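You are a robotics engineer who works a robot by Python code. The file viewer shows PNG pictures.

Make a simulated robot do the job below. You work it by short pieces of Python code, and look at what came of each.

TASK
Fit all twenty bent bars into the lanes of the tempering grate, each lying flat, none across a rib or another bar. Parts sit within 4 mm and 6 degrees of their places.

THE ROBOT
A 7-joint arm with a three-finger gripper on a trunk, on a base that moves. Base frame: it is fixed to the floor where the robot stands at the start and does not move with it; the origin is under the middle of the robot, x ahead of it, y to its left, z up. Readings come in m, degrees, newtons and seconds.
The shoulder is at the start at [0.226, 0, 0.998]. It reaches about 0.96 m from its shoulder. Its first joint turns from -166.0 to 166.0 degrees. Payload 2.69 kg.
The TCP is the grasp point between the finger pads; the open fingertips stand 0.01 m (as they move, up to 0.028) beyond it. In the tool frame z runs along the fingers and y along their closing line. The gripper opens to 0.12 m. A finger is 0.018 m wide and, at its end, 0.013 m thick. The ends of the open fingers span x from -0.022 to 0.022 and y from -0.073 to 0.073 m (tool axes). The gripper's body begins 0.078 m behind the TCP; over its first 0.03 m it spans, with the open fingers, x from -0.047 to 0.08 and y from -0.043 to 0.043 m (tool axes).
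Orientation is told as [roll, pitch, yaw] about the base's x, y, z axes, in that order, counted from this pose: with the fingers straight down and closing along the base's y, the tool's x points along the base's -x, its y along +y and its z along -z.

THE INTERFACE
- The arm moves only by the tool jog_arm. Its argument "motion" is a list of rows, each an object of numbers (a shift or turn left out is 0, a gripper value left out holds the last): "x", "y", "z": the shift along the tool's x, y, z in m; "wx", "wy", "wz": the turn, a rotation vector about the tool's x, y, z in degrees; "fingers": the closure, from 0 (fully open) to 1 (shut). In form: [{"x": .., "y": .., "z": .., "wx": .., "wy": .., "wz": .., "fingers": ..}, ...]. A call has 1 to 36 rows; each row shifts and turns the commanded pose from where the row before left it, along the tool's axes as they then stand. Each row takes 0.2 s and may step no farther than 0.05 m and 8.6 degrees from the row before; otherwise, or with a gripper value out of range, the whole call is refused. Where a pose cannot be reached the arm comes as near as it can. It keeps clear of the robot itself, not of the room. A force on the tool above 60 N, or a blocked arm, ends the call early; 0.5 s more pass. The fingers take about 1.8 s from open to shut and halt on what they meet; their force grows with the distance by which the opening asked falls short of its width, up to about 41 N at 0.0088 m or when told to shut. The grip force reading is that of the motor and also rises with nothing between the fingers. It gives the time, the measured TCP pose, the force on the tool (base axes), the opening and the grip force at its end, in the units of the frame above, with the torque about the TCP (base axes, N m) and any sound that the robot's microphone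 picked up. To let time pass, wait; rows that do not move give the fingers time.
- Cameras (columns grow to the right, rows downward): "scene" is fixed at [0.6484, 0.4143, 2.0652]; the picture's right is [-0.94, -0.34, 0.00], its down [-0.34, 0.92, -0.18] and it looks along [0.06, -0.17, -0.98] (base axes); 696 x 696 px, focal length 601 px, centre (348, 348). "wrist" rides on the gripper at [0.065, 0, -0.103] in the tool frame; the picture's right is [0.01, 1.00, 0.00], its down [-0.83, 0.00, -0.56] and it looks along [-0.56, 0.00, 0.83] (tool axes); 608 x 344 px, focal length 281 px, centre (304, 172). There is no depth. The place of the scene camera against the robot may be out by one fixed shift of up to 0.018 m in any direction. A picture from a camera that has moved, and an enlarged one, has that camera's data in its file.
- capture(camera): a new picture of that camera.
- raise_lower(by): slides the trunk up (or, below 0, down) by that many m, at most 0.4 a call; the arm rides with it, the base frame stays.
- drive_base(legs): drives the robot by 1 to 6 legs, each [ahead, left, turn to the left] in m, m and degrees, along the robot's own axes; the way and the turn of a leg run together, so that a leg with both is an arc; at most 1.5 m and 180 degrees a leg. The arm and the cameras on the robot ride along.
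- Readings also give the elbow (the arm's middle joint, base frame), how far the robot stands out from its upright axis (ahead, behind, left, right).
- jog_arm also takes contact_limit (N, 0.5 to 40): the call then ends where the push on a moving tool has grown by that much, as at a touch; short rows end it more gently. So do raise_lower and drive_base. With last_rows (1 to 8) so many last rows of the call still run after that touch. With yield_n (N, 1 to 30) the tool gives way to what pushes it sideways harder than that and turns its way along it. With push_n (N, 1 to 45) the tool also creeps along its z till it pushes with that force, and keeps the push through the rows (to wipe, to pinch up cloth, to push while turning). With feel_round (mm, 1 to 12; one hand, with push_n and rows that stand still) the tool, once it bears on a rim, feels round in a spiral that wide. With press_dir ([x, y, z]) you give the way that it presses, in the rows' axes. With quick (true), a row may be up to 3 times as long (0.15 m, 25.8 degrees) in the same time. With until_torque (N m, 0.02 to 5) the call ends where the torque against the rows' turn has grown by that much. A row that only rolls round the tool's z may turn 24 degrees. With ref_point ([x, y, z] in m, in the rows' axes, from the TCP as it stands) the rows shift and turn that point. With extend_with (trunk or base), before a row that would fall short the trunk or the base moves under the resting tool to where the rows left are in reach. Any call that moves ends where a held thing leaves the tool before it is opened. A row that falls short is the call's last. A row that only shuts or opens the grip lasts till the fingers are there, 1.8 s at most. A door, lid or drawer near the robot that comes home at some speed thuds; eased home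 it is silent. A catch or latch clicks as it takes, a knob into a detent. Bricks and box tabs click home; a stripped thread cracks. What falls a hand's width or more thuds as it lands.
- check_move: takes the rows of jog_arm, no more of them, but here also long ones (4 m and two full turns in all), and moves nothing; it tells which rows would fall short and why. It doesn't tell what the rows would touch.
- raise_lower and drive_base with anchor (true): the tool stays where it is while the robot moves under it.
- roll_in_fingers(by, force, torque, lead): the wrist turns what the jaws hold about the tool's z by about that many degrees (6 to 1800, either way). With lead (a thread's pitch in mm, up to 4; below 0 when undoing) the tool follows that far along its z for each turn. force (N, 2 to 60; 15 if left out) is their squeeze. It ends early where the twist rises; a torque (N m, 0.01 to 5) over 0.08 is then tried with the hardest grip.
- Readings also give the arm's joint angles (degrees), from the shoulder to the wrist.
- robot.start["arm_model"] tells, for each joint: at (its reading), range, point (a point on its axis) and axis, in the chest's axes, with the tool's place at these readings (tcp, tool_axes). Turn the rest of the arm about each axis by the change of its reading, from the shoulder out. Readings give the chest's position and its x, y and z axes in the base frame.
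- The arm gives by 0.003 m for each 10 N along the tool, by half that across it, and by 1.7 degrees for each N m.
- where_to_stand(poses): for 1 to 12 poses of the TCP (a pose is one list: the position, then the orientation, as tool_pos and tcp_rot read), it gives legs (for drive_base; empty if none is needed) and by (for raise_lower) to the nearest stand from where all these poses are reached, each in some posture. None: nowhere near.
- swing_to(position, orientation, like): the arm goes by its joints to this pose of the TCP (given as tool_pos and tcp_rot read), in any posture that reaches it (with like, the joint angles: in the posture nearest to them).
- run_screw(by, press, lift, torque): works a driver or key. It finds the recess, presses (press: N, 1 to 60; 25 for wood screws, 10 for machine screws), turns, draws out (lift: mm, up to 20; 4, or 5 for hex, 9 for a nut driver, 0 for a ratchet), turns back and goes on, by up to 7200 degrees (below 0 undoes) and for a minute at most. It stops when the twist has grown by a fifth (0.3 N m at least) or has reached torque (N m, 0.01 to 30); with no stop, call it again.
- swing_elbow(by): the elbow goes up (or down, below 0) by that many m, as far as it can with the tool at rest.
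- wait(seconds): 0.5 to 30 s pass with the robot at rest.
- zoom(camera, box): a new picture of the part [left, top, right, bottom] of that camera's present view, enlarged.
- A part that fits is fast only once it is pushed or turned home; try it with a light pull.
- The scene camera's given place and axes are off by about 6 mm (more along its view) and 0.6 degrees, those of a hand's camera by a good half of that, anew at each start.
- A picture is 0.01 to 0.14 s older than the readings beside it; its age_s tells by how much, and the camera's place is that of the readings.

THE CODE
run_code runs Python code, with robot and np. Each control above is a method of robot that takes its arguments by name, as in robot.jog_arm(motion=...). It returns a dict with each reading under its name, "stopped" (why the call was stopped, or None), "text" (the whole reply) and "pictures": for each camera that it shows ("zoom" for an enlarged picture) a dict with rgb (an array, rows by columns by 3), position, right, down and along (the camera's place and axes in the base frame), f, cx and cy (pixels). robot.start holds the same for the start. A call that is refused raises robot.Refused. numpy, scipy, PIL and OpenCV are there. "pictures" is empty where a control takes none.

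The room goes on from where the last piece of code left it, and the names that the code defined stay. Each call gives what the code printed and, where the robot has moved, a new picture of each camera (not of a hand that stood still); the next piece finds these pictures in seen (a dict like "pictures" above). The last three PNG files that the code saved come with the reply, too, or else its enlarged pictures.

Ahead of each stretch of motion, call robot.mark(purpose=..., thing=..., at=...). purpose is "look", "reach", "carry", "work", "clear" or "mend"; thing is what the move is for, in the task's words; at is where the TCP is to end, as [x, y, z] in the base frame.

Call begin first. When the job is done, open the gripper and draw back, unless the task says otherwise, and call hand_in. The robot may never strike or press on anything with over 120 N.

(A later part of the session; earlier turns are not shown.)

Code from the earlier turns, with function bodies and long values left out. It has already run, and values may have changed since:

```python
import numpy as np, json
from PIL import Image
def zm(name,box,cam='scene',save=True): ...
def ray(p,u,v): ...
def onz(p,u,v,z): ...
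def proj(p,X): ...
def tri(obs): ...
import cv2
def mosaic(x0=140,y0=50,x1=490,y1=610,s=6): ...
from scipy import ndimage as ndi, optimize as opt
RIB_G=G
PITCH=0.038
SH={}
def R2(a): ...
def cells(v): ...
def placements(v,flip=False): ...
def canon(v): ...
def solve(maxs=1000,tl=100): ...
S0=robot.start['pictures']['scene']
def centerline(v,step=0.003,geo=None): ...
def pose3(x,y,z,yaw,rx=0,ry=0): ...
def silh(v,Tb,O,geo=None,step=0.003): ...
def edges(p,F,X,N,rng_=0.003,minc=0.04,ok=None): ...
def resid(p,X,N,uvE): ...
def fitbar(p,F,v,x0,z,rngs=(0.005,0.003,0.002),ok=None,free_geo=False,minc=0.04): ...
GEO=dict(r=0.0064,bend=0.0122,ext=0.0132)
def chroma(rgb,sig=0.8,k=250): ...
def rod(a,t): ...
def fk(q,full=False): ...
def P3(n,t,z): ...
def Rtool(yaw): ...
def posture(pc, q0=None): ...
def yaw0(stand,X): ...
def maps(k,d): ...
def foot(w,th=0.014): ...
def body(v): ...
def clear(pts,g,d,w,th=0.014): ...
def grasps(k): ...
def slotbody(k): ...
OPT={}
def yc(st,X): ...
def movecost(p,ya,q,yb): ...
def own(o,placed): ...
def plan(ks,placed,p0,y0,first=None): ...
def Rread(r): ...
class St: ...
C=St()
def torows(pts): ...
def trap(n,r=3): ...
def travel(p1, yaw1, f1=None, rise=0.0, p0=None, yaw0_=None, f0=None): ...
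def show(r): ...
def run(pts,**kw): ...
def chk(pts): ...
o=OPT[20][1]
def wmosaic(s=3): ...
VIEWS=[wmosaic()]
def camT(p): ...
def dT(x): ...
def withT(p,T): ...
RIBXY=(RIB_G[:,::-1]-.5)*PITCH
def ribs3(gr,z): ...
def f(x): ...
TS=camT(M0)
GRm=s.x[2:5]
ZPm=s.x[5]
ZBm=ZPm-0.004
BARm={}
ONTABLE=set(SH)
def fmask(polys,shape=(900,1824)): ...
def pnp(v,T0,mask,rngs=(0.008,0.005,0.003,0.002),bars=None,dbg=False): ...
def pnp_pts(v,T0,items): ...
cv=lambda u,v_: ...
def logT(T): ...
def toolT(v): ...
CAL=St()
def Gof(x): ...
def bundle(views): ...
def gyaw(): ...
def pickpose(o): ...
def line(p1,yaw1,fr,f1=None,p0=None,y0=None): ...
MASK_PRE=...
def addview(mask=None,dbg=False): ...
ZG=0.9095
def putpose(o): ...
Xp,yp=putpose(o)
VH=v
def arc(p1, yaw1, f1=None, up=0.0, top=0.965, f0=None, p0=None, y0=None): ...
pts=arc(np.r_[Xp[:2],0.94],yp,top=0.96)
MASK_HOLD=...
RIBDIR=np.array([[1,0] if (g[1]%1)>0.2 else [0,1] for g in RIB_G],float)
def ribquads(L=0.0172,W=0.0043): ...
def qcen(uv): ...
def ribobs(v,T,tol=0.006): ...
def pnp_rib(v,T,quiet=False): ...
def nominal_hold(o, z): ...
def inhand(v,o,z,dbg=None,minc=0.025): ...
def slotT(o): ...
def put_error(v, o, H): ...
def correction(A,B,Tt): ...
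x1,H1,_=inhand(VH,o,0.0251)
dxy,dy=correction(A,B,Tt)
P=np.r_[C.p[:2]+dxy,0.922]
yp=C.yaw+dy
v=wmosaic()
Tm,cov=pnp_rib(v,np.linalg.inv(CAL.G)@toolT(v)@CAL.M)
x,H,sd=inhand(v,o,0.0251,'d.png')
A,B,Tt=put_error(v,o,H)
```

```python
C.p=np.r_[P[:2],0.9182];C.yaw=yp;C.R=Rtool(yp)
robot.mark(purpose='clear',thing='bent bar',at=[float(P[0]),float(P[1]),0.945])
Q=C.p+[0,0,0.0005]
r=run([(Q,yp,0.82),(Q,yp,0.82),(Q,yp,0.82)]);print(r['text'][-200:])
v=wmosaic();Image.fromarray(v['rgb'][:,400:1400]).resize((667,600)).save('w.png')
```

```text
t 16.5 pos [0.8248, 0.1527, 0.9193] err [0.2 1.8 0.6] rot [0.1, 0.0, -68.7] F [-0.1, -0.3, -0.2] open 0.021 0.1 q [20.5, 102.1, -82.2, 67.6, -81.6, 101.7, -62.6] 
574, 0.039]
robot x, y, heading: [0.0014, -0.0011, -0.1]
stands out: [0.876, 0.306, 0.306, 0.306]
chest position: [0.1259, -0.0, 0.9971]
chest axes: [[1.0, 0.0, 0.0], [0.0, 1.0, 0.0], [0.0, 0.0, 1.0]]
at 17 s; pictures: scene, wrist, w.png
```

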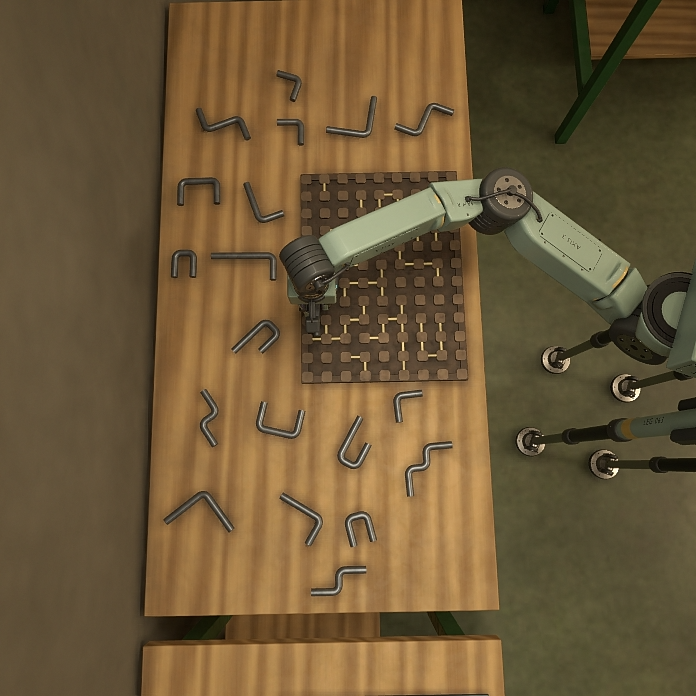

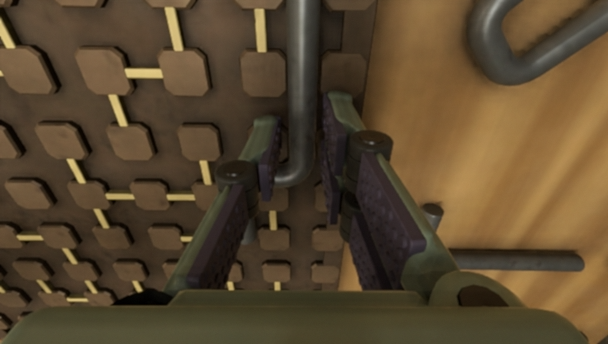

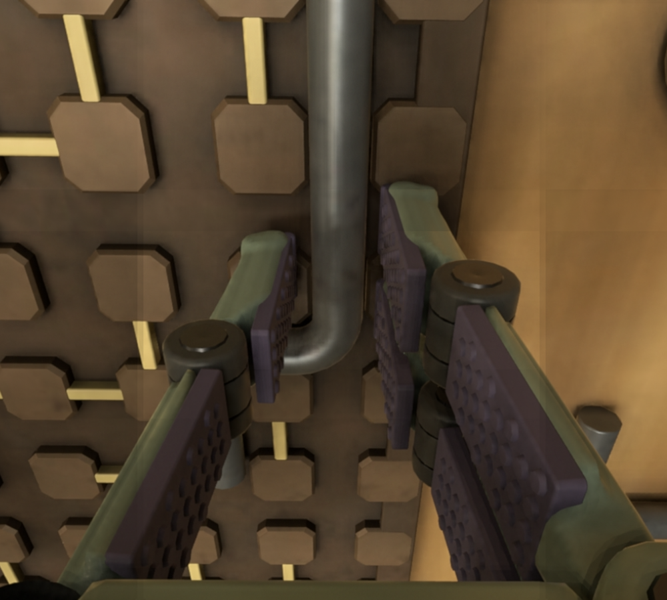

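```python
GEO['r']=0.0066
ONTABLE.discard(20);PLACED=[20];DONE={20:o}
bundle(VIEWS)
def fuse(v,sxy=0.0015):
    T0=np.linalg.inv(CAL.G)@toolT(v);L=np.linalg.cholesky(np.linalg.inv(v['cov'])).T;iT=np.linalg.inv(v['Tm'])
    s=opt.least_squares(lambda n:np.r_[n/np.r_[sxy,sxy,0.0008,np.radians([.15,.15,.3])],L@logT(iT@T0@dT(n)@CAL.M)],np.zeros(6),x_scale=1e-3)
    print('fuse',(s.x*[1e3,1e3,1e3,57.3,57.3,57.3]).round(2));return T0@dT(s.x)
ZH=0.94;FPRE=0.75
def fl(x): return [round(float(a),4) for a in x]
def goto_pick(o,up=0.022,top=0.96,pre=[]):
    X,y=pickpose(o);pts=arc(np.r_[X[:2],ZH],y,FPRE,up=up,top=top)
    t=chk(pts)
    if 'every row is in reach' not in t: print('CHECK',t);return None
    robot.mark(purpose='reach',thing='bent bar',at=fl([X[0],X[1],ZG]))
    return run(pts)
def look_pick(o,dbg=False,sxy=0.0015,rngs=(0.005,0.003,0.002)):
    v=wmosaic();v['Tm'],v['cov']=pnp(v,np.linalg.inv(CAL.G)@toolT(v)@CAL.M,MASK_PRE,rngs=rngs,dbg=dbg);VIEWS.append(v)
    Tt=fuse(v,sxy);b=BARm[o['k']];g=R2(b[2])@o['g']+b[:2];d=R2(b[2])@o['d']
    dxy=CAL.G[:2,:2]@(g-Tt[:2,3]);dy=(np.degrees(np.arctan2(d[1],d[0])-np.arctan2(Tt[1,0],Tt[0,0]))+180)%360-180
    dz=ZBm+0.0251-Tt[2,3]
    print('pick corr mm',(dxy*1e3).round(2),'yaw',round(dy,2),'grip z',round(C.p[2]+dz,4));return np.r_[C.p[:2]+dxy,C.p[2]+dz],C.yaw+dy
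o=OPT[14][2]
r=goto_pick(o)
P,y=look_pick(o,'d.png')
zm('s',[290,255,380,345]);
```

```text
G [ 2.03 -0.55 -3.35 -0.04  0.   -0.08] sd [0.43 0.38 0.91 0.06 0.06 0.06]
M [ 0.58  1.2  -3.76 -0.19  0.13 -0.23] sd [0.29 0.39 0.85 0.09 0.08 0.08] chi2 15.4 38
t 19.1 pos [0.6013, 0.2938, 0.9393] err [-1.   1.2 -0.7] rot [0.3, -0.1, -63.9] F [-0.1, -0.8, -0.2] open 0.0292 0.1 q [15.9, 106.7, -76.8, 102.2, -71.1, 98.8, -26.4] 
pnp n 138 med 0.304 dr 0.84 sd [0.83 1.09 1.35 0.31 0.28 0.14]
fuse [-0.65  0.23 -0.66 -0.22 -0.09 -0.15]
pick corr mm [ 0.91 -0.4 ] yaw 0.06 grip z 0.9101
at 19 s; pictures: scene, wrist, d.png, s.png
```

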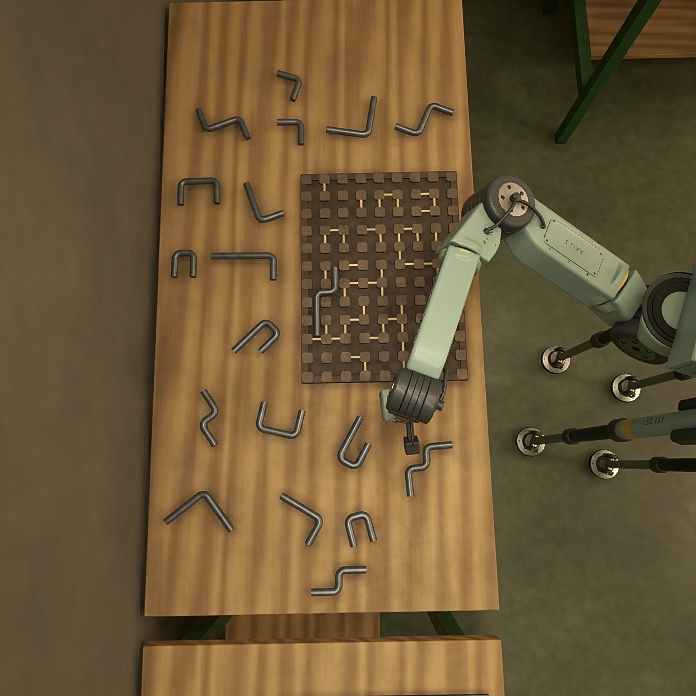

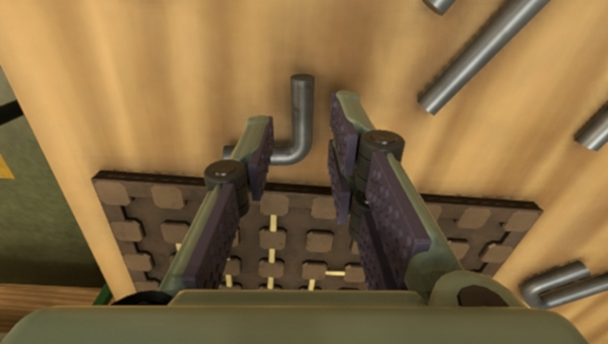

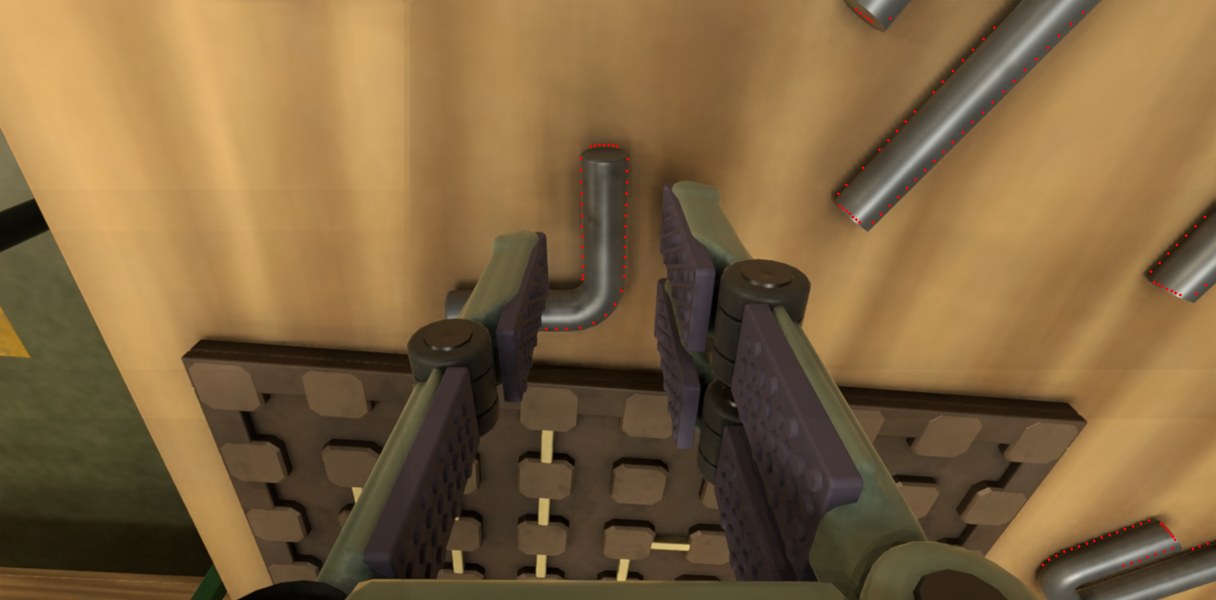

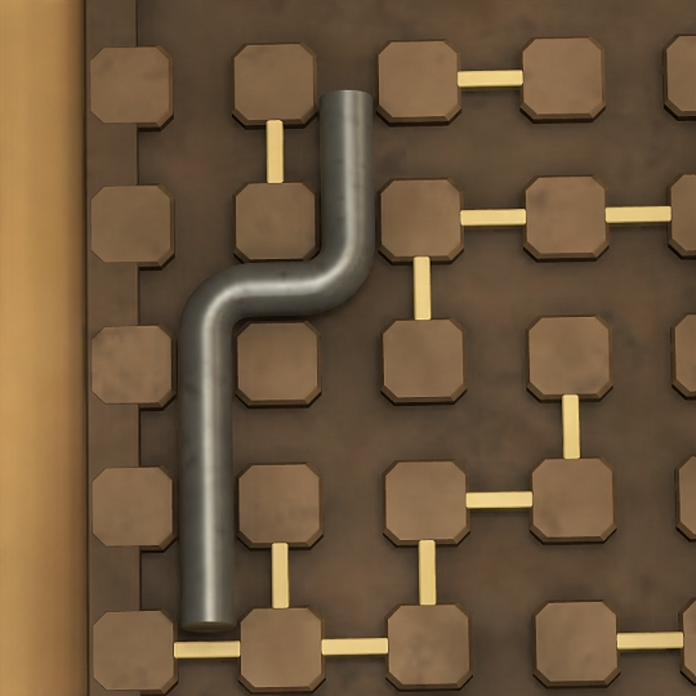

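```python
VIEWS[-1].pop('Tm')
def look_pick(o,dbg=False,sxy=0.0015,rngs=(0.004,0.0025,0.002),v=None):
    v=v or wmosaic();k=o['k'];b=BARm[k];F=chroma(v['rgb'],1.2,300);T0=np.linalg.inv(CAL.G)@toolT(v);n=np.zeros(7);Tb=pose3(b[0],b[1],ZBm,b[2])
    for rg in rngs:
        T=T0@dT(n)@CAL.M;X,N=silh(SH[k],Tb,T[:3,3],step=0.002);U,good,d=edges(withT(v,T),F,X,N,rg,0.04,MASK_PRE);X,N,U=X[good],N[good],U[good]
        f=lambda n:np.r_[resid(withT(v,T0@dT(n)@CAL.M),X+N*n[6],N,U)/3,0.08*n/np.r_[sxy,sxy,0.0006,np.radians([.15,.15,.4]),0.0005]]
        s=opt.least_squares(f,n,loss='soft_l1',f_scale=0.08,x_scale=1e-3);n=s.x
    Tt=T0@dT(n);g=R2(b[2])@o['g']+b[:2];d=R2(b[2])@o['d']
    if dbg:
        im=v['rgb'].copy()
        for q in proj(withT(v,Tt@CAL.M),X): cv2.circle(im,(int(q[0]),int(q[1])),2,(255,0,0),-1)
        Image.fromarray(im[:700,462:1362]).resize((600,467)).save(dbg)
    dxy=CAL.G[:2,:2]@(g-Tt[:2,3]);dy=(np.degrees(np.arctan2(d[1],d[0])-np.arctan2(Tt[1,0],Tt[0,0]))+180)%360-180;dz=ZBm+0.0251-Tt[2,3]
    print('pick n',good.sum(),'med',(3*np.median(np.abs(s.fun))).round(2),'dev',(n*[1e3,1e3,1e3,57.3,57.3,57.3,1e3]).round(2),'corr mm',(dxy*1e3).round(2),'yaw',round(dy,2),'grip z',round(C.p[2]+dz,4))
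    C.pickv=v;return np.r_[C.p[:2]+dxy,C.p[2]+dz],C.yaw+dy
P,y=look_pick(o,v=VIEWS[-1])
def grab_carry(o,P,y,top=0.96,zh=0.942):
    P=np.r_[P[:2],np.clip(P[2],ZG-0.001,ZG+0.001)]
    robot.mark(purpose='reach',thing='bent bar',at=fl(P))
    r=run(line(P,y,[.25,.65,.92,1.])+[(P,y,None),(P,y,1.0)])
    if r['stopped'] or not 0.011<r['opening']<0.016: print('GRIP?');return False
    X,yp=putpose(o);pts=arc(np.r_[X[:2],zh],yp,up=0.022,top=top);t=chk(pts)
    if 'every row is in reach' not in t: print('CHECK',t);return False
    robot.mark(purpose='carry',thing='bent bar',at=fl([X[0],X[1],0.919]))
    r=run(pts);return not r['stopped']
def look_put(o,dbg='d.png',sxy=0.0015):
    v=wmosaic();v['Tm'],v['cov']=pnp_rib(v,np.linalg.inv(CAL.G)@toolT(v)@CAL.M);VIEWS.append(v)
    Tt=fuse(v,sxy);x,H,sd=inhand(v,o,0.0251,dbg)
    c=cells(SH[o['k']])*PITCH;c=np.c_[c,np.zeros(len(c)),np.ones(len(c))];B=(c@slotT(o).T)[:,:3];out=[]
    for HH in (nominal_hold(o,0.0251),H):
        A=(c@(Tt@HH).T)[:,:3];out.append((correction(A,B,Tt),A))
    print('corr nominal',(out[0][0][0]*1e3).round(2),round(out[0][0][1],2),'measured',(out[1][0][0]*1e3).round(2),round(out[1][0][1],2),'heights',((out[1][1][:,2]-out[0][1][:,2])*1e3).round(1))
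    dxy=(out[0][0][0]+out[1][0][0])/2;dy=(out[0][0][1]+out[1][0][1])/2;z=C.p[2]+ZPm+0.0304-Tt[2,3];print('release z',round(z,4))
    return np.r_[C.p[:2]+dxy,z],C.yaw+dy
if grab_carry(o,P,y): P,y=look_put(o)
```

```text
pick n 59 med 0.07 dev [ 6.13  0.41 -9.86  0.02 -0.04 -0.26  0.29] corr mm [ 3.79 -6.55] yaw -0.05 grip z 0.9009
t 21.0 pos [0.6056, 0.285, 0.9089] err [-0.5 -1.   0.4] rot [-0.1, -0.1, -63.9] F [-0.4, -0.2, 0.0] open 0.0139 35.5 q [17.2, 104.3, -79.2, 104.2, -73.2, 96.8, -26.7] 
t 24.7 pos [0.6935, -0.1723, 0.9421] err [-1.5  0.5  0.1] rot [0.2, 0.2, -159.0] F [0.4, -0.3, -1.1] open 0.0139 40.8 q [71.2, 105.5, -76.6, 96.9, -73.0, 100.8, 8.2] 
ribs 6 med px 0.09 area 0.85 sd [1.22 1.18 1.19 0.44 0.43 0.16]
fuse [ 0.02  1.08 -0.11 -0.02  0.03  0.1 ]
inhand [-0.45 -0.52 -0.07 -0.72 -0.69  1.6   0.33] sd [0.91 0.23 0.29 0.86 1.48 0.44 0.08] n 14 med 0.12
corr nominal [1.56 0.92] 0.23 measured [2.18 0.61] 1.83 heights [-0.1  0.4 -0.1]
release z 0.9197
at 25 s; pictures: scene, wrist, d.png
```

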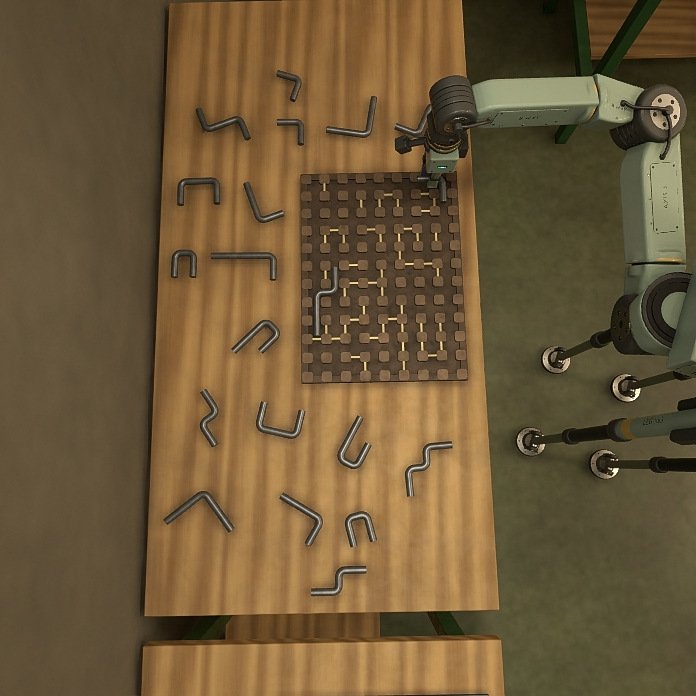

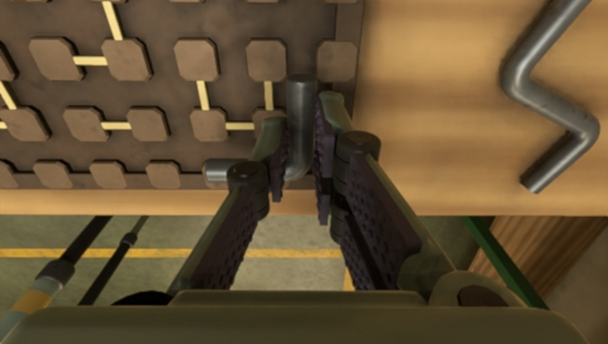

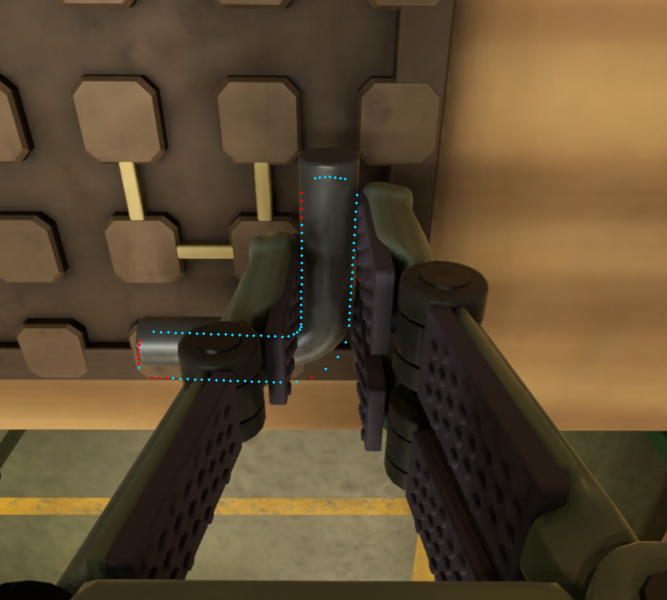

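```python
def rob(r,c): return np.sign(r)*np.sqrt(2*c*c*np.log1p((r/c)**2)/1.0)/np.sqrt(2)
vp=VIEWS[-2];vh=VIEWS[-1]
im=np.hstack([vp['rgb'][180:560,640:1040],vh['rgb'][180:560,600:1000]]);im=cv2.resize(im,None,fx=2,fy=2,interpolation=cv2.INTER_CUBIC);im=(255*(im/255.)**0.75).astype(np.uint8)
T=np.linalg.inv(CAL.G)@toolT(vp)@CAL.M;b=BARm[14];X,N=silh(SH[14],pose3(b[0],b[1],ZBm,b[2]),T[:3,3],step=0.002)
for q in proj(withT(vp,T),X): cv2.circle(im,(int((q[0]-640)*2),int((q[1]-180)*2)),1,(255,0,0),-1)
Hs=np.eye(4);Hs[0,3]=0.007;X,N=silh(SH[14],Hs@nominal_hold(o,0.0245),CAL.M[:3,3],step=0.002)
for q in proj(withT(vh,CAL.M),X): cv2.circle(im,(int((q[0]-600)*2+800),int((q[1]-180)*2)),1,(255,0,0),-1)
Image.fromarray(im).save('t.png')
```

```text
at 25 s; pictures: t.png
```

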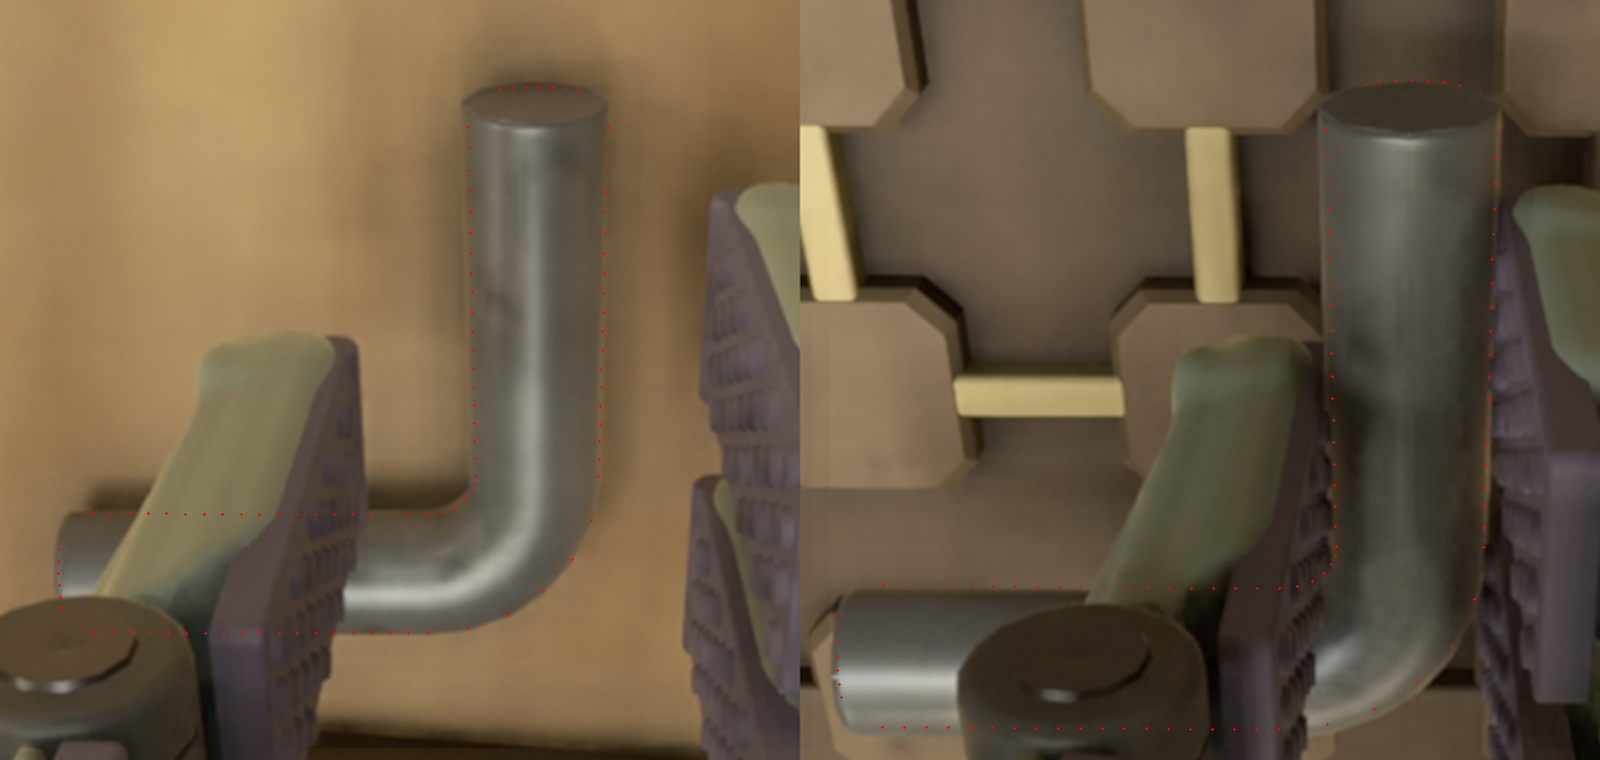

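```python
GEO=dict(r=0.00695,bend=0.0122,ext=0.0133)
def silh2(v,Tb,O,step=0.0015):
    g=GEO;P,T,E=centerline(v,step,g);R=Tb[:3,:3]
    P=np.c_[P,np.zeros(len(P))]@R.T+Tb[:3,3];T=np.c_[T,np.zeros(len(T))]@R.T
    n=np.cross(T,P-O);n/=np.linalg.norm(n,axis=1)[:,None];X=[P+g['r']*n,P-g['r']*n];N=[n,-n]
    t=np.linspace(-1.0,1.0,11)[:,None]
    for e,d in E:
        e=R@np.r_[e,0]+Tb[:3,3];d=R@np.r_[d,0];w=(e-O)/np.linalg.norm(e-O)
        s=np.cross(d,w);s/=np.linalg.norm(s);u=np.cross(s,d);m=np.cross(w,s);m*=np.sign(m@d);u*=1 if u@m>0 else -1
        for uu in ([u,-u] if d@w<-0.12 else [u]):
            X.append(e+g['r']*(s*np.sin(t)+uu*np.cos(t)));q=np.cross(s*np.cos(t)-uu*np.sin(t),w);N.append(q/np.linalg.norm(q,axis=1)[:,None])
    return np.vstack(X),np.vstack(N)
def grads(rgb,sig):
    L=np.log(rgb.astype(np.float32)+25);Y=L.mean(-1);ch=np.dstack([Y*0.6,(L[...,0]-L[...,2]),(L[...,0]-L[...,1])])
    ch=cv2.GaussianBlur(ch,(0,0),sig);return cv2.Sobel(ch,cv2.CV_32F,1,0)/8*sig,cv2.Sobel(ch,cv2.CV_32F,0,1)/8*sig
def score(p,Gr,X,N):
    u=proj(p,X);n=proj(p,X+N*5e-4)-u;n/=np.linalg.norm(n,axis=1)[:,None];u=(u-.5).astype(np.float32)
    gx=cv2.remap(Gr[0],u[:,:1],u[:,1:],cv2.INTER_LINEAR)[:,0];gy=cv2.remap(Gr[1],u[:,:1],u[:,1:],cv2.INTER_LINEAR)[:,0]
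    a=np.linalg.norm(gx*n[:,:1]+gy*n[:,1:],axis=1);b=np.linalg.norm(-gx*n[:,1:]+gy*n[:,:1],axis=1)
    return np.tanh(np.maximum(a-b,0)/0.05)
def match(v,k,H0,mask,sd,span=(0.003,0.002),dbg=False,z0=0.025):
    # bar pose in the tool frame: H0 nominal; x = dx,dy,dz,rx,ry,rz about the grip point
    p=withT(v,CAL.M);O=CAL.M[:3,3];piv=np.eye(4);piv[2,3]=z0;ip=np.linalg.inv(piv);sd=np.array(sd,float);sd[3:]=np.radians(sd[3:])
    X0,N0=silh2(SH[k],H0,O);u=proj(p,X0)
    ok=(u[:,0]>8)&(u[:,0]<1816)&(u[:,1]>8)&(u[:,1]<850);ok[ok]=mask[u[ok,1].astype(int),u[ok,0].astype(int)]>0
    X0,N0=X0[ok],N0[ok]
    def mv(x): D=piv@dT(x)@ip;return X0@D[:3,:3].T+D[:3,3],N0@D[:3,:3].T
    G2=grads(v['rgb'],2.2);G1=grads(v['rgb'],1.3)
    cost=lambda x,Gr:-score(p,Gr,*mv(x)).sum()+0.5*((x/sd)**2).sum()
    c=[(cost(np.r_[a,b,0,0,0,0],G2),a,b) for a in np.arange(-span[0],span[0]+1e-6,0.0003) for b in np.arange(-span[1],span[1]+1e-6,0.0003)]
    _,a,b=min(c);x=np.r_[a,b,0,0,0,0];sc=np.r_[[3e-4]*3,[5e-3]*3]
    for Gr in (G2,G1):
        s=opt.minimize(lambda y:cost(x+y*sc,Gr),np.zeros(6),method='Nelder-Mead',options=dict(initial_simplex=np.vstack([np.zeros(6),np.eye(6)]),xatol=0.02,fatol=0.005,maxfev=900));x=x+s.x*sc
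    q=score(p,G1,*mv(x));print('match',(x*[1e3,1e3,1e3,57.3,57.3,57.3]).round(2),'n',len(q),'score',q.mean().round(2))
    if dbg:
        im=(255*(v['rgb']/255.)**0.8).astype(np.uint8)
        for w in proj(p,mv(x)[0])[::2]: cv2.circle(im,(int(w[0]),int(w[1])),1,(255,0,0),-1)
        Image.fromarray(im[:750,462:1362]).resize((660,550),Image.LANCZOS).save(dbg)
    return x,piv@dT(x)@ip@H0,q.mean()
def barT(k): b=BARm[k];return pose3(b[0],b[1],ZBm,b[2])
def look_pick(o,dbg=False,sxy=0.002,span=0.003,v=None):
    v=v or wmosaic();k=o['k'];T0=np.linalg.inv(CAL.G)@toolT(v);H0=np.linalg.inv(T0)@barT(k)
    x,H,q=match(v,k,H0,MASK_PRE,[sxy,sxy,0.0004,.12,.12,.5],(span,span),dbg,z0=H0[2,3])
    Tt=barT(k)@np.linalg.inv(H);b=BARm[k];g=R2(b[2])@o['g']+b[:2];d=R2(b[2])@o['d']
    dxy=CAL.G[:2,:2]@(g-Tt[:2,3]);dy=(np.degrees(np.arctan2(d[1],d[0])-np.arctan2(Tt[1,0],Tt[0,0]))+180)%360-180;dz=ZBm+0.0251-Tt[2,3]
    print('pick corr mm',(dxy*1e3).round(2),'yaw',round(dy,2),'grip z',round(C.p[2]+dz,4));C.pickv=v
    C.ok=np.abs(x[:2]).max()<span*0.8 and abs(x[2])<0.002 and abs(dy)<1.5 and q>0.5
    return np.r_[C.p[:2]+dxy,C.p[2]+dz],C.yaw+dy
look_pick(o,v=vp)
Hs[0,3]=0.0068
x,H,q=match(vh,14,Hs@nominal_hold(o,0.0245),MASK_HOLD,[0.003,0.0005,0.0006,2,1,0.6],dbg='d.png')
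for vv in (VH,VIEWS[3],VIEWS[4]): match(vv,20,nominal_hold(DONE[20],0.0251),MASK_HOLD,[0.003,0.0005,0.0006,2,1,0.6])
```

```text
match [ 0.22 -0.36  0.19  0.01 -0.03 -0.15] n 96 score 0.7
pick corr mm [ 0.98 -0.81] yaw 0.36 grip z 0.9126
match [-0.05 -0.15 -0.35  0.12 -0.69 -0.02] n 63 score 0.73
match [ 1.03 -0.13  0.6   0.06 -1.06  0.08] n 60 score 0.84
match [ 0.52 -0.1  -0.27  0.31  0.28  0.12] n 60 score 0.85
match [ 0.54 -0.12 -0.23  0.11  0.32  0.07] n 60 score 0.88
at 25 s; pictures: d.png
```

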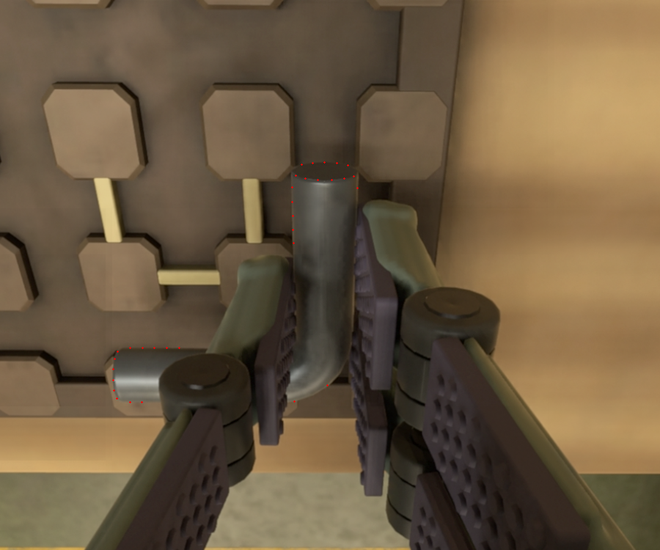

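```python
def look_put(o,dbg='d.png',sxy=0.0015,v=None,H0=None):
    if v is None:
        v=wmosaic();v['Tm'],v['cov']=pnp_rib(v,np.linalg.inv(CAL.G)@toolT(v)@CAL.M);VIEWS.append(v)
    Tt=fuse(v,sxy);H0=nominal_hold(o,0.0251) if H0 is None else H0
    x,H,q=match(v,o['k'],H0,MASK_HOLD,[0.002,0.0004,0.0004,1.5,0.6,0.4],(0.003,0.0009),dbg)
    c=cells(SH[o['k']])*PITCH;c=np.c_[c,np.zeros(len(c)),np.ones(len(c))];B=(c@slotT(o).T)[:,:3];A=(c@(Tt@H).T)[:,:3]
    dxy,dy=correction(A,B,Tt);z=C.p[2]+ZPm+0.0304-Tt[2,3]
    print('put corr',(dxy*1e3).round(2),round(dy,2),'sag',((c@H.T)[:,2]*1e3-25.1).round(1),'release z',round(z,4))
    C.ok=abs(x[0])<0.0022 and q>0.5 and abs(dy)<1.2 and np.abs((c@H.T)[:,2]-0.0251).max()<0.003
    return np.r_[C.p[:2]+dxy,z],C.yaw+dy
def put(o,P,y,fopen=0.825):
    robot.mark(purpose='carry',thing='bent bar',at=fl(P))
    p0=C.p.copy();y0=C.yaw;n=max(5,int(np.ceil((p0[2]-P[2])/0.0042)));pts=[]
    zf=np.r_[np.arange(1,n)/(n-1)*0.92,1.0]
    for i in range(n):
        a=min(1,(i+1)/3);q=p0+(P-p0)*a;q[2]=p0[2]+(P[2]-p0[2])*zf[i];pts.append((q,y0+(y-y0)*a,None))
    r=run(pts,contact_limit=5)
    if r['stopped']:
        z=r['tool_pos'][2];C.p=np.r_[P[:2],z];C.yaw=y;C.R=Rtool(y)
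        if z>P[2]+0.0018: print('EARLY TOUCH');return False
    robot.mark(purpose='clear',thing='bent bar',at=fl(C.p+[0,0,0.022]))
    r=run([(C.p.copy(),y,fopen),(C.p.copy(),y,fopen)])
    ONTABLE.discard(o['k']);PLACED.append(o['k']);DONE[o['k']]=o
    return r['opening']>0.018
P,y=look_put(o,False,v=vh,H0=Hs@nominal_hold(o,0.0245));print(C.ok,P,y)
if C.ok and put(o,P,y):
    o=OPT[5][6];r=goto_pick(o);P,y=look_pick(o,'d.png');print(C.ok)
```

```text
fuse [ 0.02  1.08 -0.11 -0.02  0.03  0.1 ]
match [-0.08 -0.16 -0.19  0.46 -0.47 -0.01] n 63 score 0.72
put corr [-4.66 -1.65] 0.22 sag [-1.3 -1.  -0.7] release z 0.9197
True [ 0.69038033 -0.17446207  0.91973006] -158.67035905430086
t 26.2 pos [0.6913, -0.1742, 0.9214] err [0.9 0.3 1.7] rot [0.2, 0.2, -159.0] F [0.2, 0.4, -1.4] open 0.0139 41.4 q [72.1, 103.9, -78.1, 99.1, -74.4, 99.1, 8.8] 
t 27.0 pos [0.6913, -0.1741, 0.9214] err [0.9 0.4 1.7] rot [0.2, 0.2, -158.5] F [-0.1, -0.3, 0.1] open 0.0208 0.1 q [72.0, 103.9, -78.0, 99.1, -74.4, 99.1, 8.3] 
t 30.0 pos [0.7522, -0.3143, 0.9401] err [-0.4  0.   0.1] rot [-0.2, 0.0, -92.7] F [-0.7, -0.4, 0.5] open 0.0304 0.0 q [65.5, 103.5, -81.1, 67.1, -80.7, 103.5, -83.4] 
match [-0.83  0.68  0.69  0.01  0.    0.01] n 161 score 0.72
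pick corr mm [ 1.24 -0.59] yaw 0.02 grip z 0.9097
True
at 30 s; pictures: scene, wrist, d.png
```

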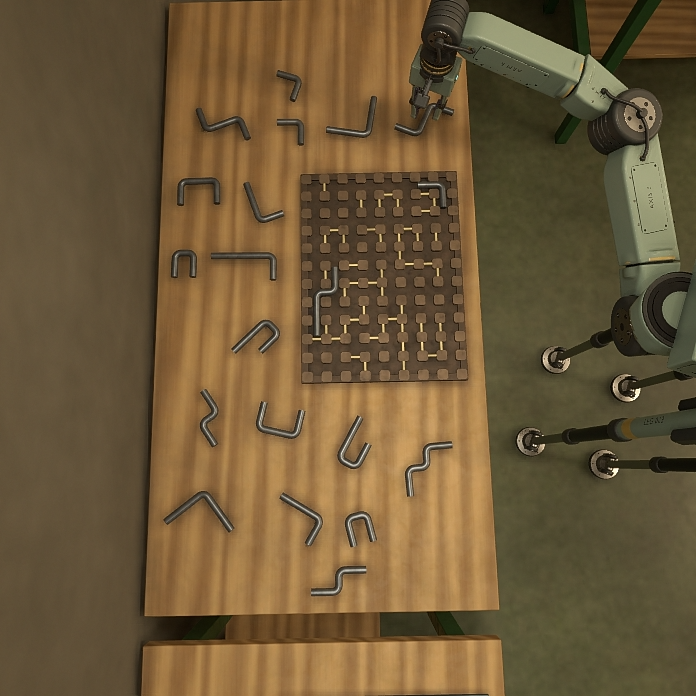

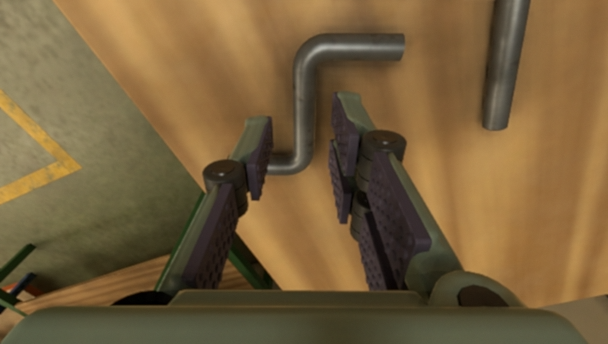

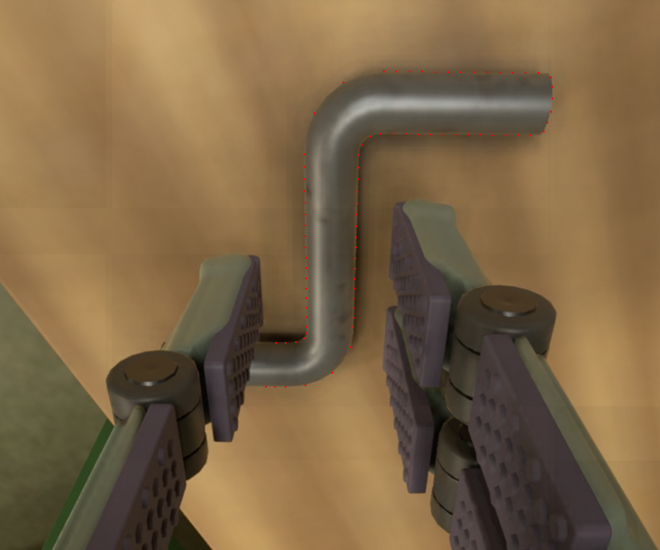

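```python
def scenezoom(Xc,half=58):
    u=proj(withT(S0,TS),Xc)[0];a=int(np.clip(u[0]-half,0,696-2*half));b=int(np.clip(u[1]-half,0,696-2*half))
    return withT(robot.zoom(camera='scene',box=[a,b,a+2*half,b+2*half])['pictures']['zoom'],TS)
def seat(k,save=None):
    o=DONE[k];T0=slotT(o).copy();T0[2,3]+=0.001;c=cells(SH[k])*PITCH;c=np.c_[c,np.zeros(len(c)),np.ones(len(c))];cen=(c@T0.T)[:,:3].mean(0)
    p=scenezoom(cen);X0,N0=silh2(SH[k],T0,TS[:3,3]);G1=grads(p['rgb'],1.0);piv=np.eye(4);piv[:3,3]=cen;ip=np.linalg.inv(piv)
    D=lambda x:piv@dT(np.r_[x[0],x[1],0,0,0,x[2]])@ip
    cost=lambda x:-score(p,G1,X0@D(x)[:3,:3].T+D(x)[:3,3],N0).mean()
    _,a,b,t=min((cost([a,b,t]),a,b,t) for a in np.arange(-.003,.0031,.0004) for b in np.arange(-.003,.0031,.0004) for t in np.radians([-1.5,-.75,0,.75,1.5]))
    sc=np.array([3e-4,3e-4,5e-3]);s=opt.minimize(lambda y:cost(np.array([a,b,t])+y*sc),np.zeros(3),method='Nelder-Mead',options=dict(initial_simplex=np.vstack([np.zeros(3),np.eye(3)])));x=np.array([a,b,t])+s.x*sc
    print('seat',k,'off mm',(R2(-GRm[2])@x[:2]*1e3).round(2),'deg',round(np.degrees(x[2]),2),'score',round(-s.fun,2))
    if save: Image.fromarray(p['rgb']).resize((464,464),Image.LANCZOS).save(save)
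    return x,-s.fun
seat(20);seat(14,'s.png')
if C.ok and grab_carry(o,P,y): P,y=look_put(o);print(C.ok)
```

```text
seat 20 off mm [-0.24  0.2 ] deg 0.24 score 0.74
seat 14 off mm [ 0.3  -0.79] deg -0.62 score 0.83
t 32.0 pos [0.7539, -0.3149, 0.9121] err [0.1 0.  2.4] rot [-0.2, 0.0, -92.8] F [0.4, 0.1, 0.1] open 0.014 36.2 q [66.2, 101.3, -82.5, 69.2, -82.0, 101.1, -82.7] 
t 35.1 pos [0.6513, -0.0264, 0.9441] err [2.  1.2 2.1] rot [0.3, -0.1, -158.7] F [0.3, -0.6, -2.3] open 0.014 41.3 q [64.3, 112.0, -76.3, 111.7, -64.7, 94.0, 29.6] 
ribs 10 med px 0.09 area 0.88 sd [0.26 0.58 0.17 0.2  0.06 0.04]
fuse [ 0.51 -0.03  0.9  -0.09 -0.05  0.03]
match [ 0.59 -0.18  0.28 -0.1  -0.09  0.11] n 102 score 0.79
put corr [-2.1  -1.53] -0.04 sag [0.3 0.3 0.3 0.2 0.3] release z 0.9192
True
at 35 s; pictures: scene, wrist, s.png, d.png
```

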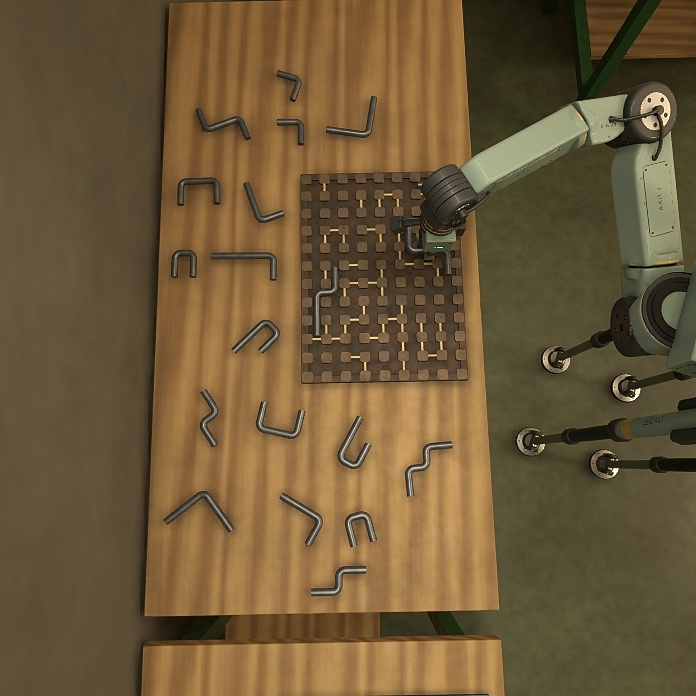

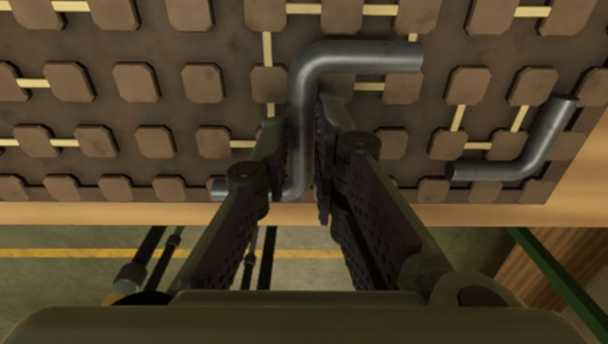

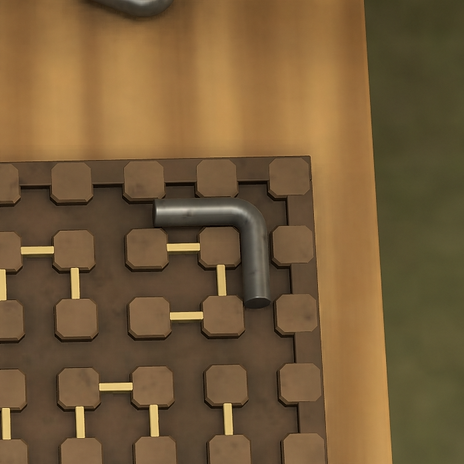

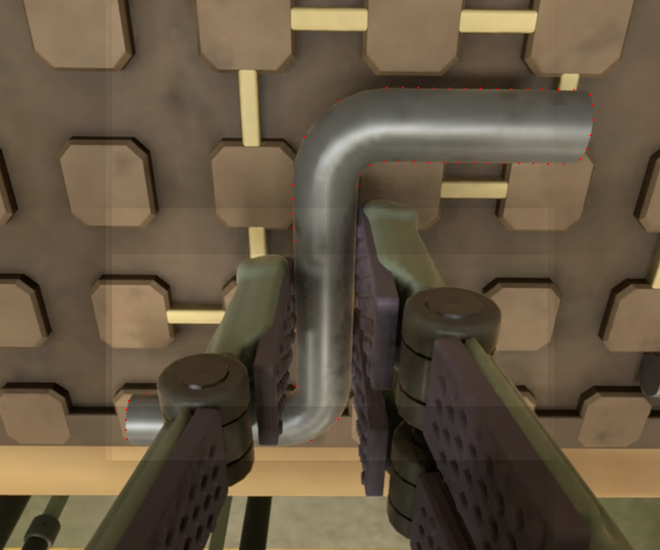

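```python
def lower(o,P,y):
    robot.mark(purpose='carry',thing='bent bar',at=fl(P))
    p0=C.p.copy();y0=C.yaw;n=max(5,int(np.ceil((p0[2]-P[2])/0.0042)));pts=[]
    zf=np.r_[np.arange(1,n)/(n-1)*0.92,1.0]
    for i in range(n):
        a=min(1,(i+1)/3);q=p0+(P-p0)*a;q[2]=p0[2]+(P[2]-p0[2])*zf[i];pts.append((q,y0+(y-y0)*a,None))
    r=run(pts,contact_limit=5)
    if r['stopped']:
        z=r['tool_pos'][2];C.p=np.r_[P[:2],z];C.yaw=y;C.R=Rtool(y)
    v=wmosaic();v['Tm'],v['cov']=pnp_rib(v,np.linalg.inv(CAL.G)@toolT(v)@CAL.M,quiet=True);VIEWS.append(v);Tt=fuse(v,C.sxy)
    c=cells(SH[o['k']])*PITCH;c=np.c_[c,np.zeros(len(c)),np.ones(len(c))];B=(c@slotT(o).T)[:,:3];A=(c@(Tt@C.H).T)[:,:3]
    e=(A-B)[:,:2]@R2(GRm[2]);gap=Tt[2,3]-ZPm-0.0298;C.corr=correction(A,B,Tt);C.gap=gap
    print('at bottom: worst',(np.abs(e).max()*1e3).round(2),'mean',(e.mean(0)*1e3).round(2),'tip gap',round(gap*1e3,1));return np.abs(e).max()<0.002 and gap<0.003
def release(o,fopen=0.825):
    robot.mark(purpose='clear',thing='bent bar',at=fl(C.p))
    r=run([(C.p.copy(),C.yaw,fopen)]*2)
    ONTABLE.discard(o['k']);PLACED.append(o['k']);DONE[o['k']]=o
    return r['opening']>0.018
C.sxy=0.0015
def look_put(o,dbg='d.png',v=None,H0=None):
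    if v is None:
        v=wmosaic();v['Tm'],v['cov']=pnp_rib(v,np.linalg.inv(CAL.G)@toolT(v)@CAL.M);VIEWS.append(v)
    Tt=fuse(v,C.sxy);H0=nominal_hold(o,0.0251) if H0 is None else H0
    x,H,q=match(v,o['k'],H0,MASK_HOLD,[0.002,0.0004,0.0004,1.5,0.6,0.4],(0.003,0.0009),dbg);C.H=H
    c=cells(SH[o['k']])*PITCH;c=np.c_[c,np.zeros(len(c)),np.ones(len(c))];B=(c@slotT(o).T)[:,:3];A=(c@(Tt@H).T)[:,:3]
    dxy,dy=correction(A,B,Tt);z=C.p[2]+ZPm+0.0300-Tt[2,3]
    print('put corr',(dxy*1e3).round(2),round(dy,2),'sag',((c@H.T)[:,2]*1e3-25.1).round(1),'release z',round(z,4))
    C.ok=abs(x[0])<0.0024 and q>0.5 and abs(dy)<1.2 and np.abs((c@H.T)[:,2]-0.0251).max()<0.003 and np.abs(dxy).max()<0.006
    return np.r_[C.p[:2]+dxy,z],C.yaw+dy
P,y=look_put(o,False,v=VIEWS[-1])
def finish_and_next(nxt):
    global o,P,y
    if not(C.ok and lower(o,P,y) and release(o)): print('HALT at put');return False
    k=o['k']
    if nxt is None: return True
    o=nxt;r=goto_pick(o)
    if r is None or r['stopped']: print('HALT at reach');return False
    seat(k,'s.png');P,y=look_pick(o,'d.png');print('pick ok',C.ok);return C.ok
finish_and_next(OPT[15][0])
```

```text
fuse [ 0.51 -0.03  0.9  -0.09 -0.05  0.03]
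match [ 0.59 -0.18  0.28 -0.1  -0.09  0.11] n 102 score 0.79
put corr [-2.1  -1.53] -0.04 sag [0.3 0.3 0.3 0.2 0.3] release z 0.9188
t 36.7 pos [0.6485, -0.0297, 0.9205] err [ 1.3 -0.6  1.7] rot [0.2, 0.0, -158.7] F [-0.4, -0.3, -1.2] open 0.014 40.5 q [65.1, 110.5, -78.3, 114.0, -66.8, 91.9, 30.1] 
fuse [-0.07 -0.51  0.83 -0.06  0.03  0.04]
at bottom: worst 1.47 mean [-0.97  1.42] tip gap 0.1
t 37.5 pos [0.6485, -0.0299, 0.921] err [ 1.3 -0.8  2.2] rot [0.2, 0.1, -159.2] F [0.5, -0.6, 1.2] open 0.0211 0.1 q [65.2, 110.6, -78.3, 114.0, -66.7, 91.9, 30.5] 
t 40.6 pos [0.5058, 0.3298, 0.9408] err [2.1 0.4 0.8] rot [-0.1, 0.0, -155.0] F [0.5, 0.0, -0.3] open 0.029 0.0 q [9.9, 110.0, -76.2, 110.6, -66.2, 95.1, 79.3] 
seat 5 off mm [-1.67  1.51] deg 0.04 score 0.65
match [-0.53  0.9   0.16  0.01  0.    0.15] n 124 score 0.69
pick corr mm [-1.78 -1.68] yaw -0.09 grip z 0.9098
pick ok True
at 41 s; pictures: scene, wrist, s.png, d.png
```

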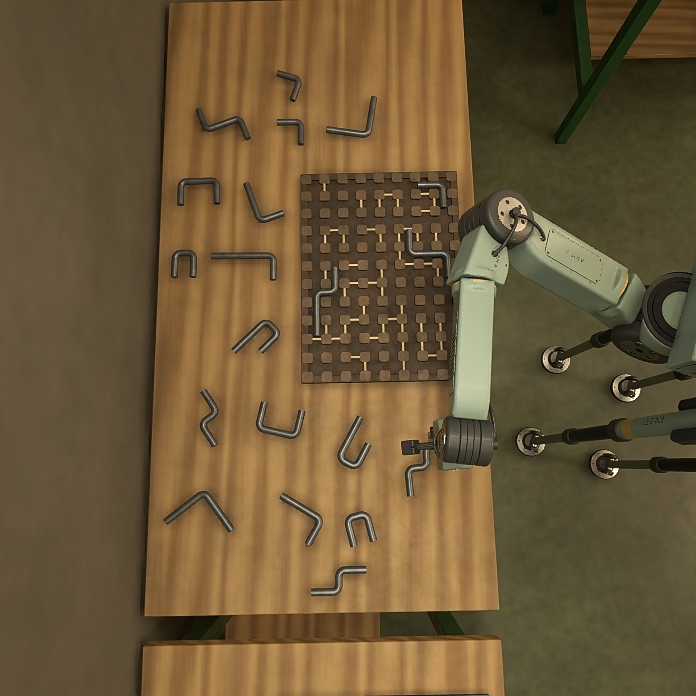

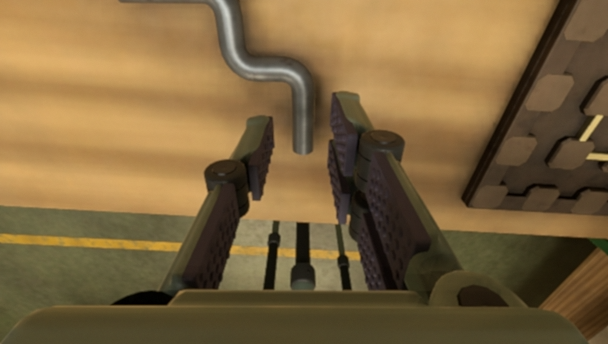

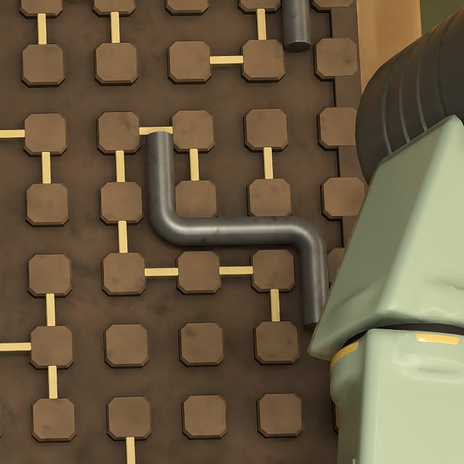

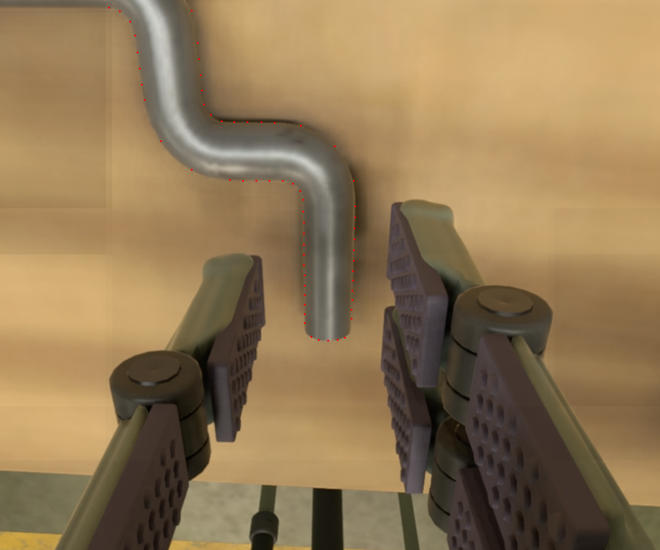

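```python
p=robot.zoom(camera='scene',box=[395,218,460,283])['pictures']['zoom'];Image.fromarray(p['rgb']).save('s.png')
v=VIEWS[3];pv=withT(v,v['Tm'])
def gpt(r_,c_,dx,dy,z):
    q=R2(GRm[2])@(np.array([r_-.5,c_-.5])*PITCH+[dx,dy])+GRm[:2];return np.r_[q,ZPm+z]
im=cv2.resize(v['rgb'][300:460,170:420],None,fx=5,fy=5,interpolation=cv2.INTER_CUBIC);im=(255*(im/255.)**0.6).astype(np.uint8)
for w,z,col in((0.0104,0,(255,0,0)),(0.0112,-0.0015,(0,255,0)),(0.0112,-0.006,(0,128,255))):
    for t in np.linspace(-0.007,0.007,8):
        for dx,dy in((w,t),(t,-w)):
            u=proj(pv,gpt(7,4,dx,dy,z))[0];cv2.circle(im,(int((u[0]-170)*5),int((u[1]-300)*5)),2,col,-1)
Image.fromarray(im).save('t.png')
```

```text
at 41 s; pictures: s.png, t.png
```

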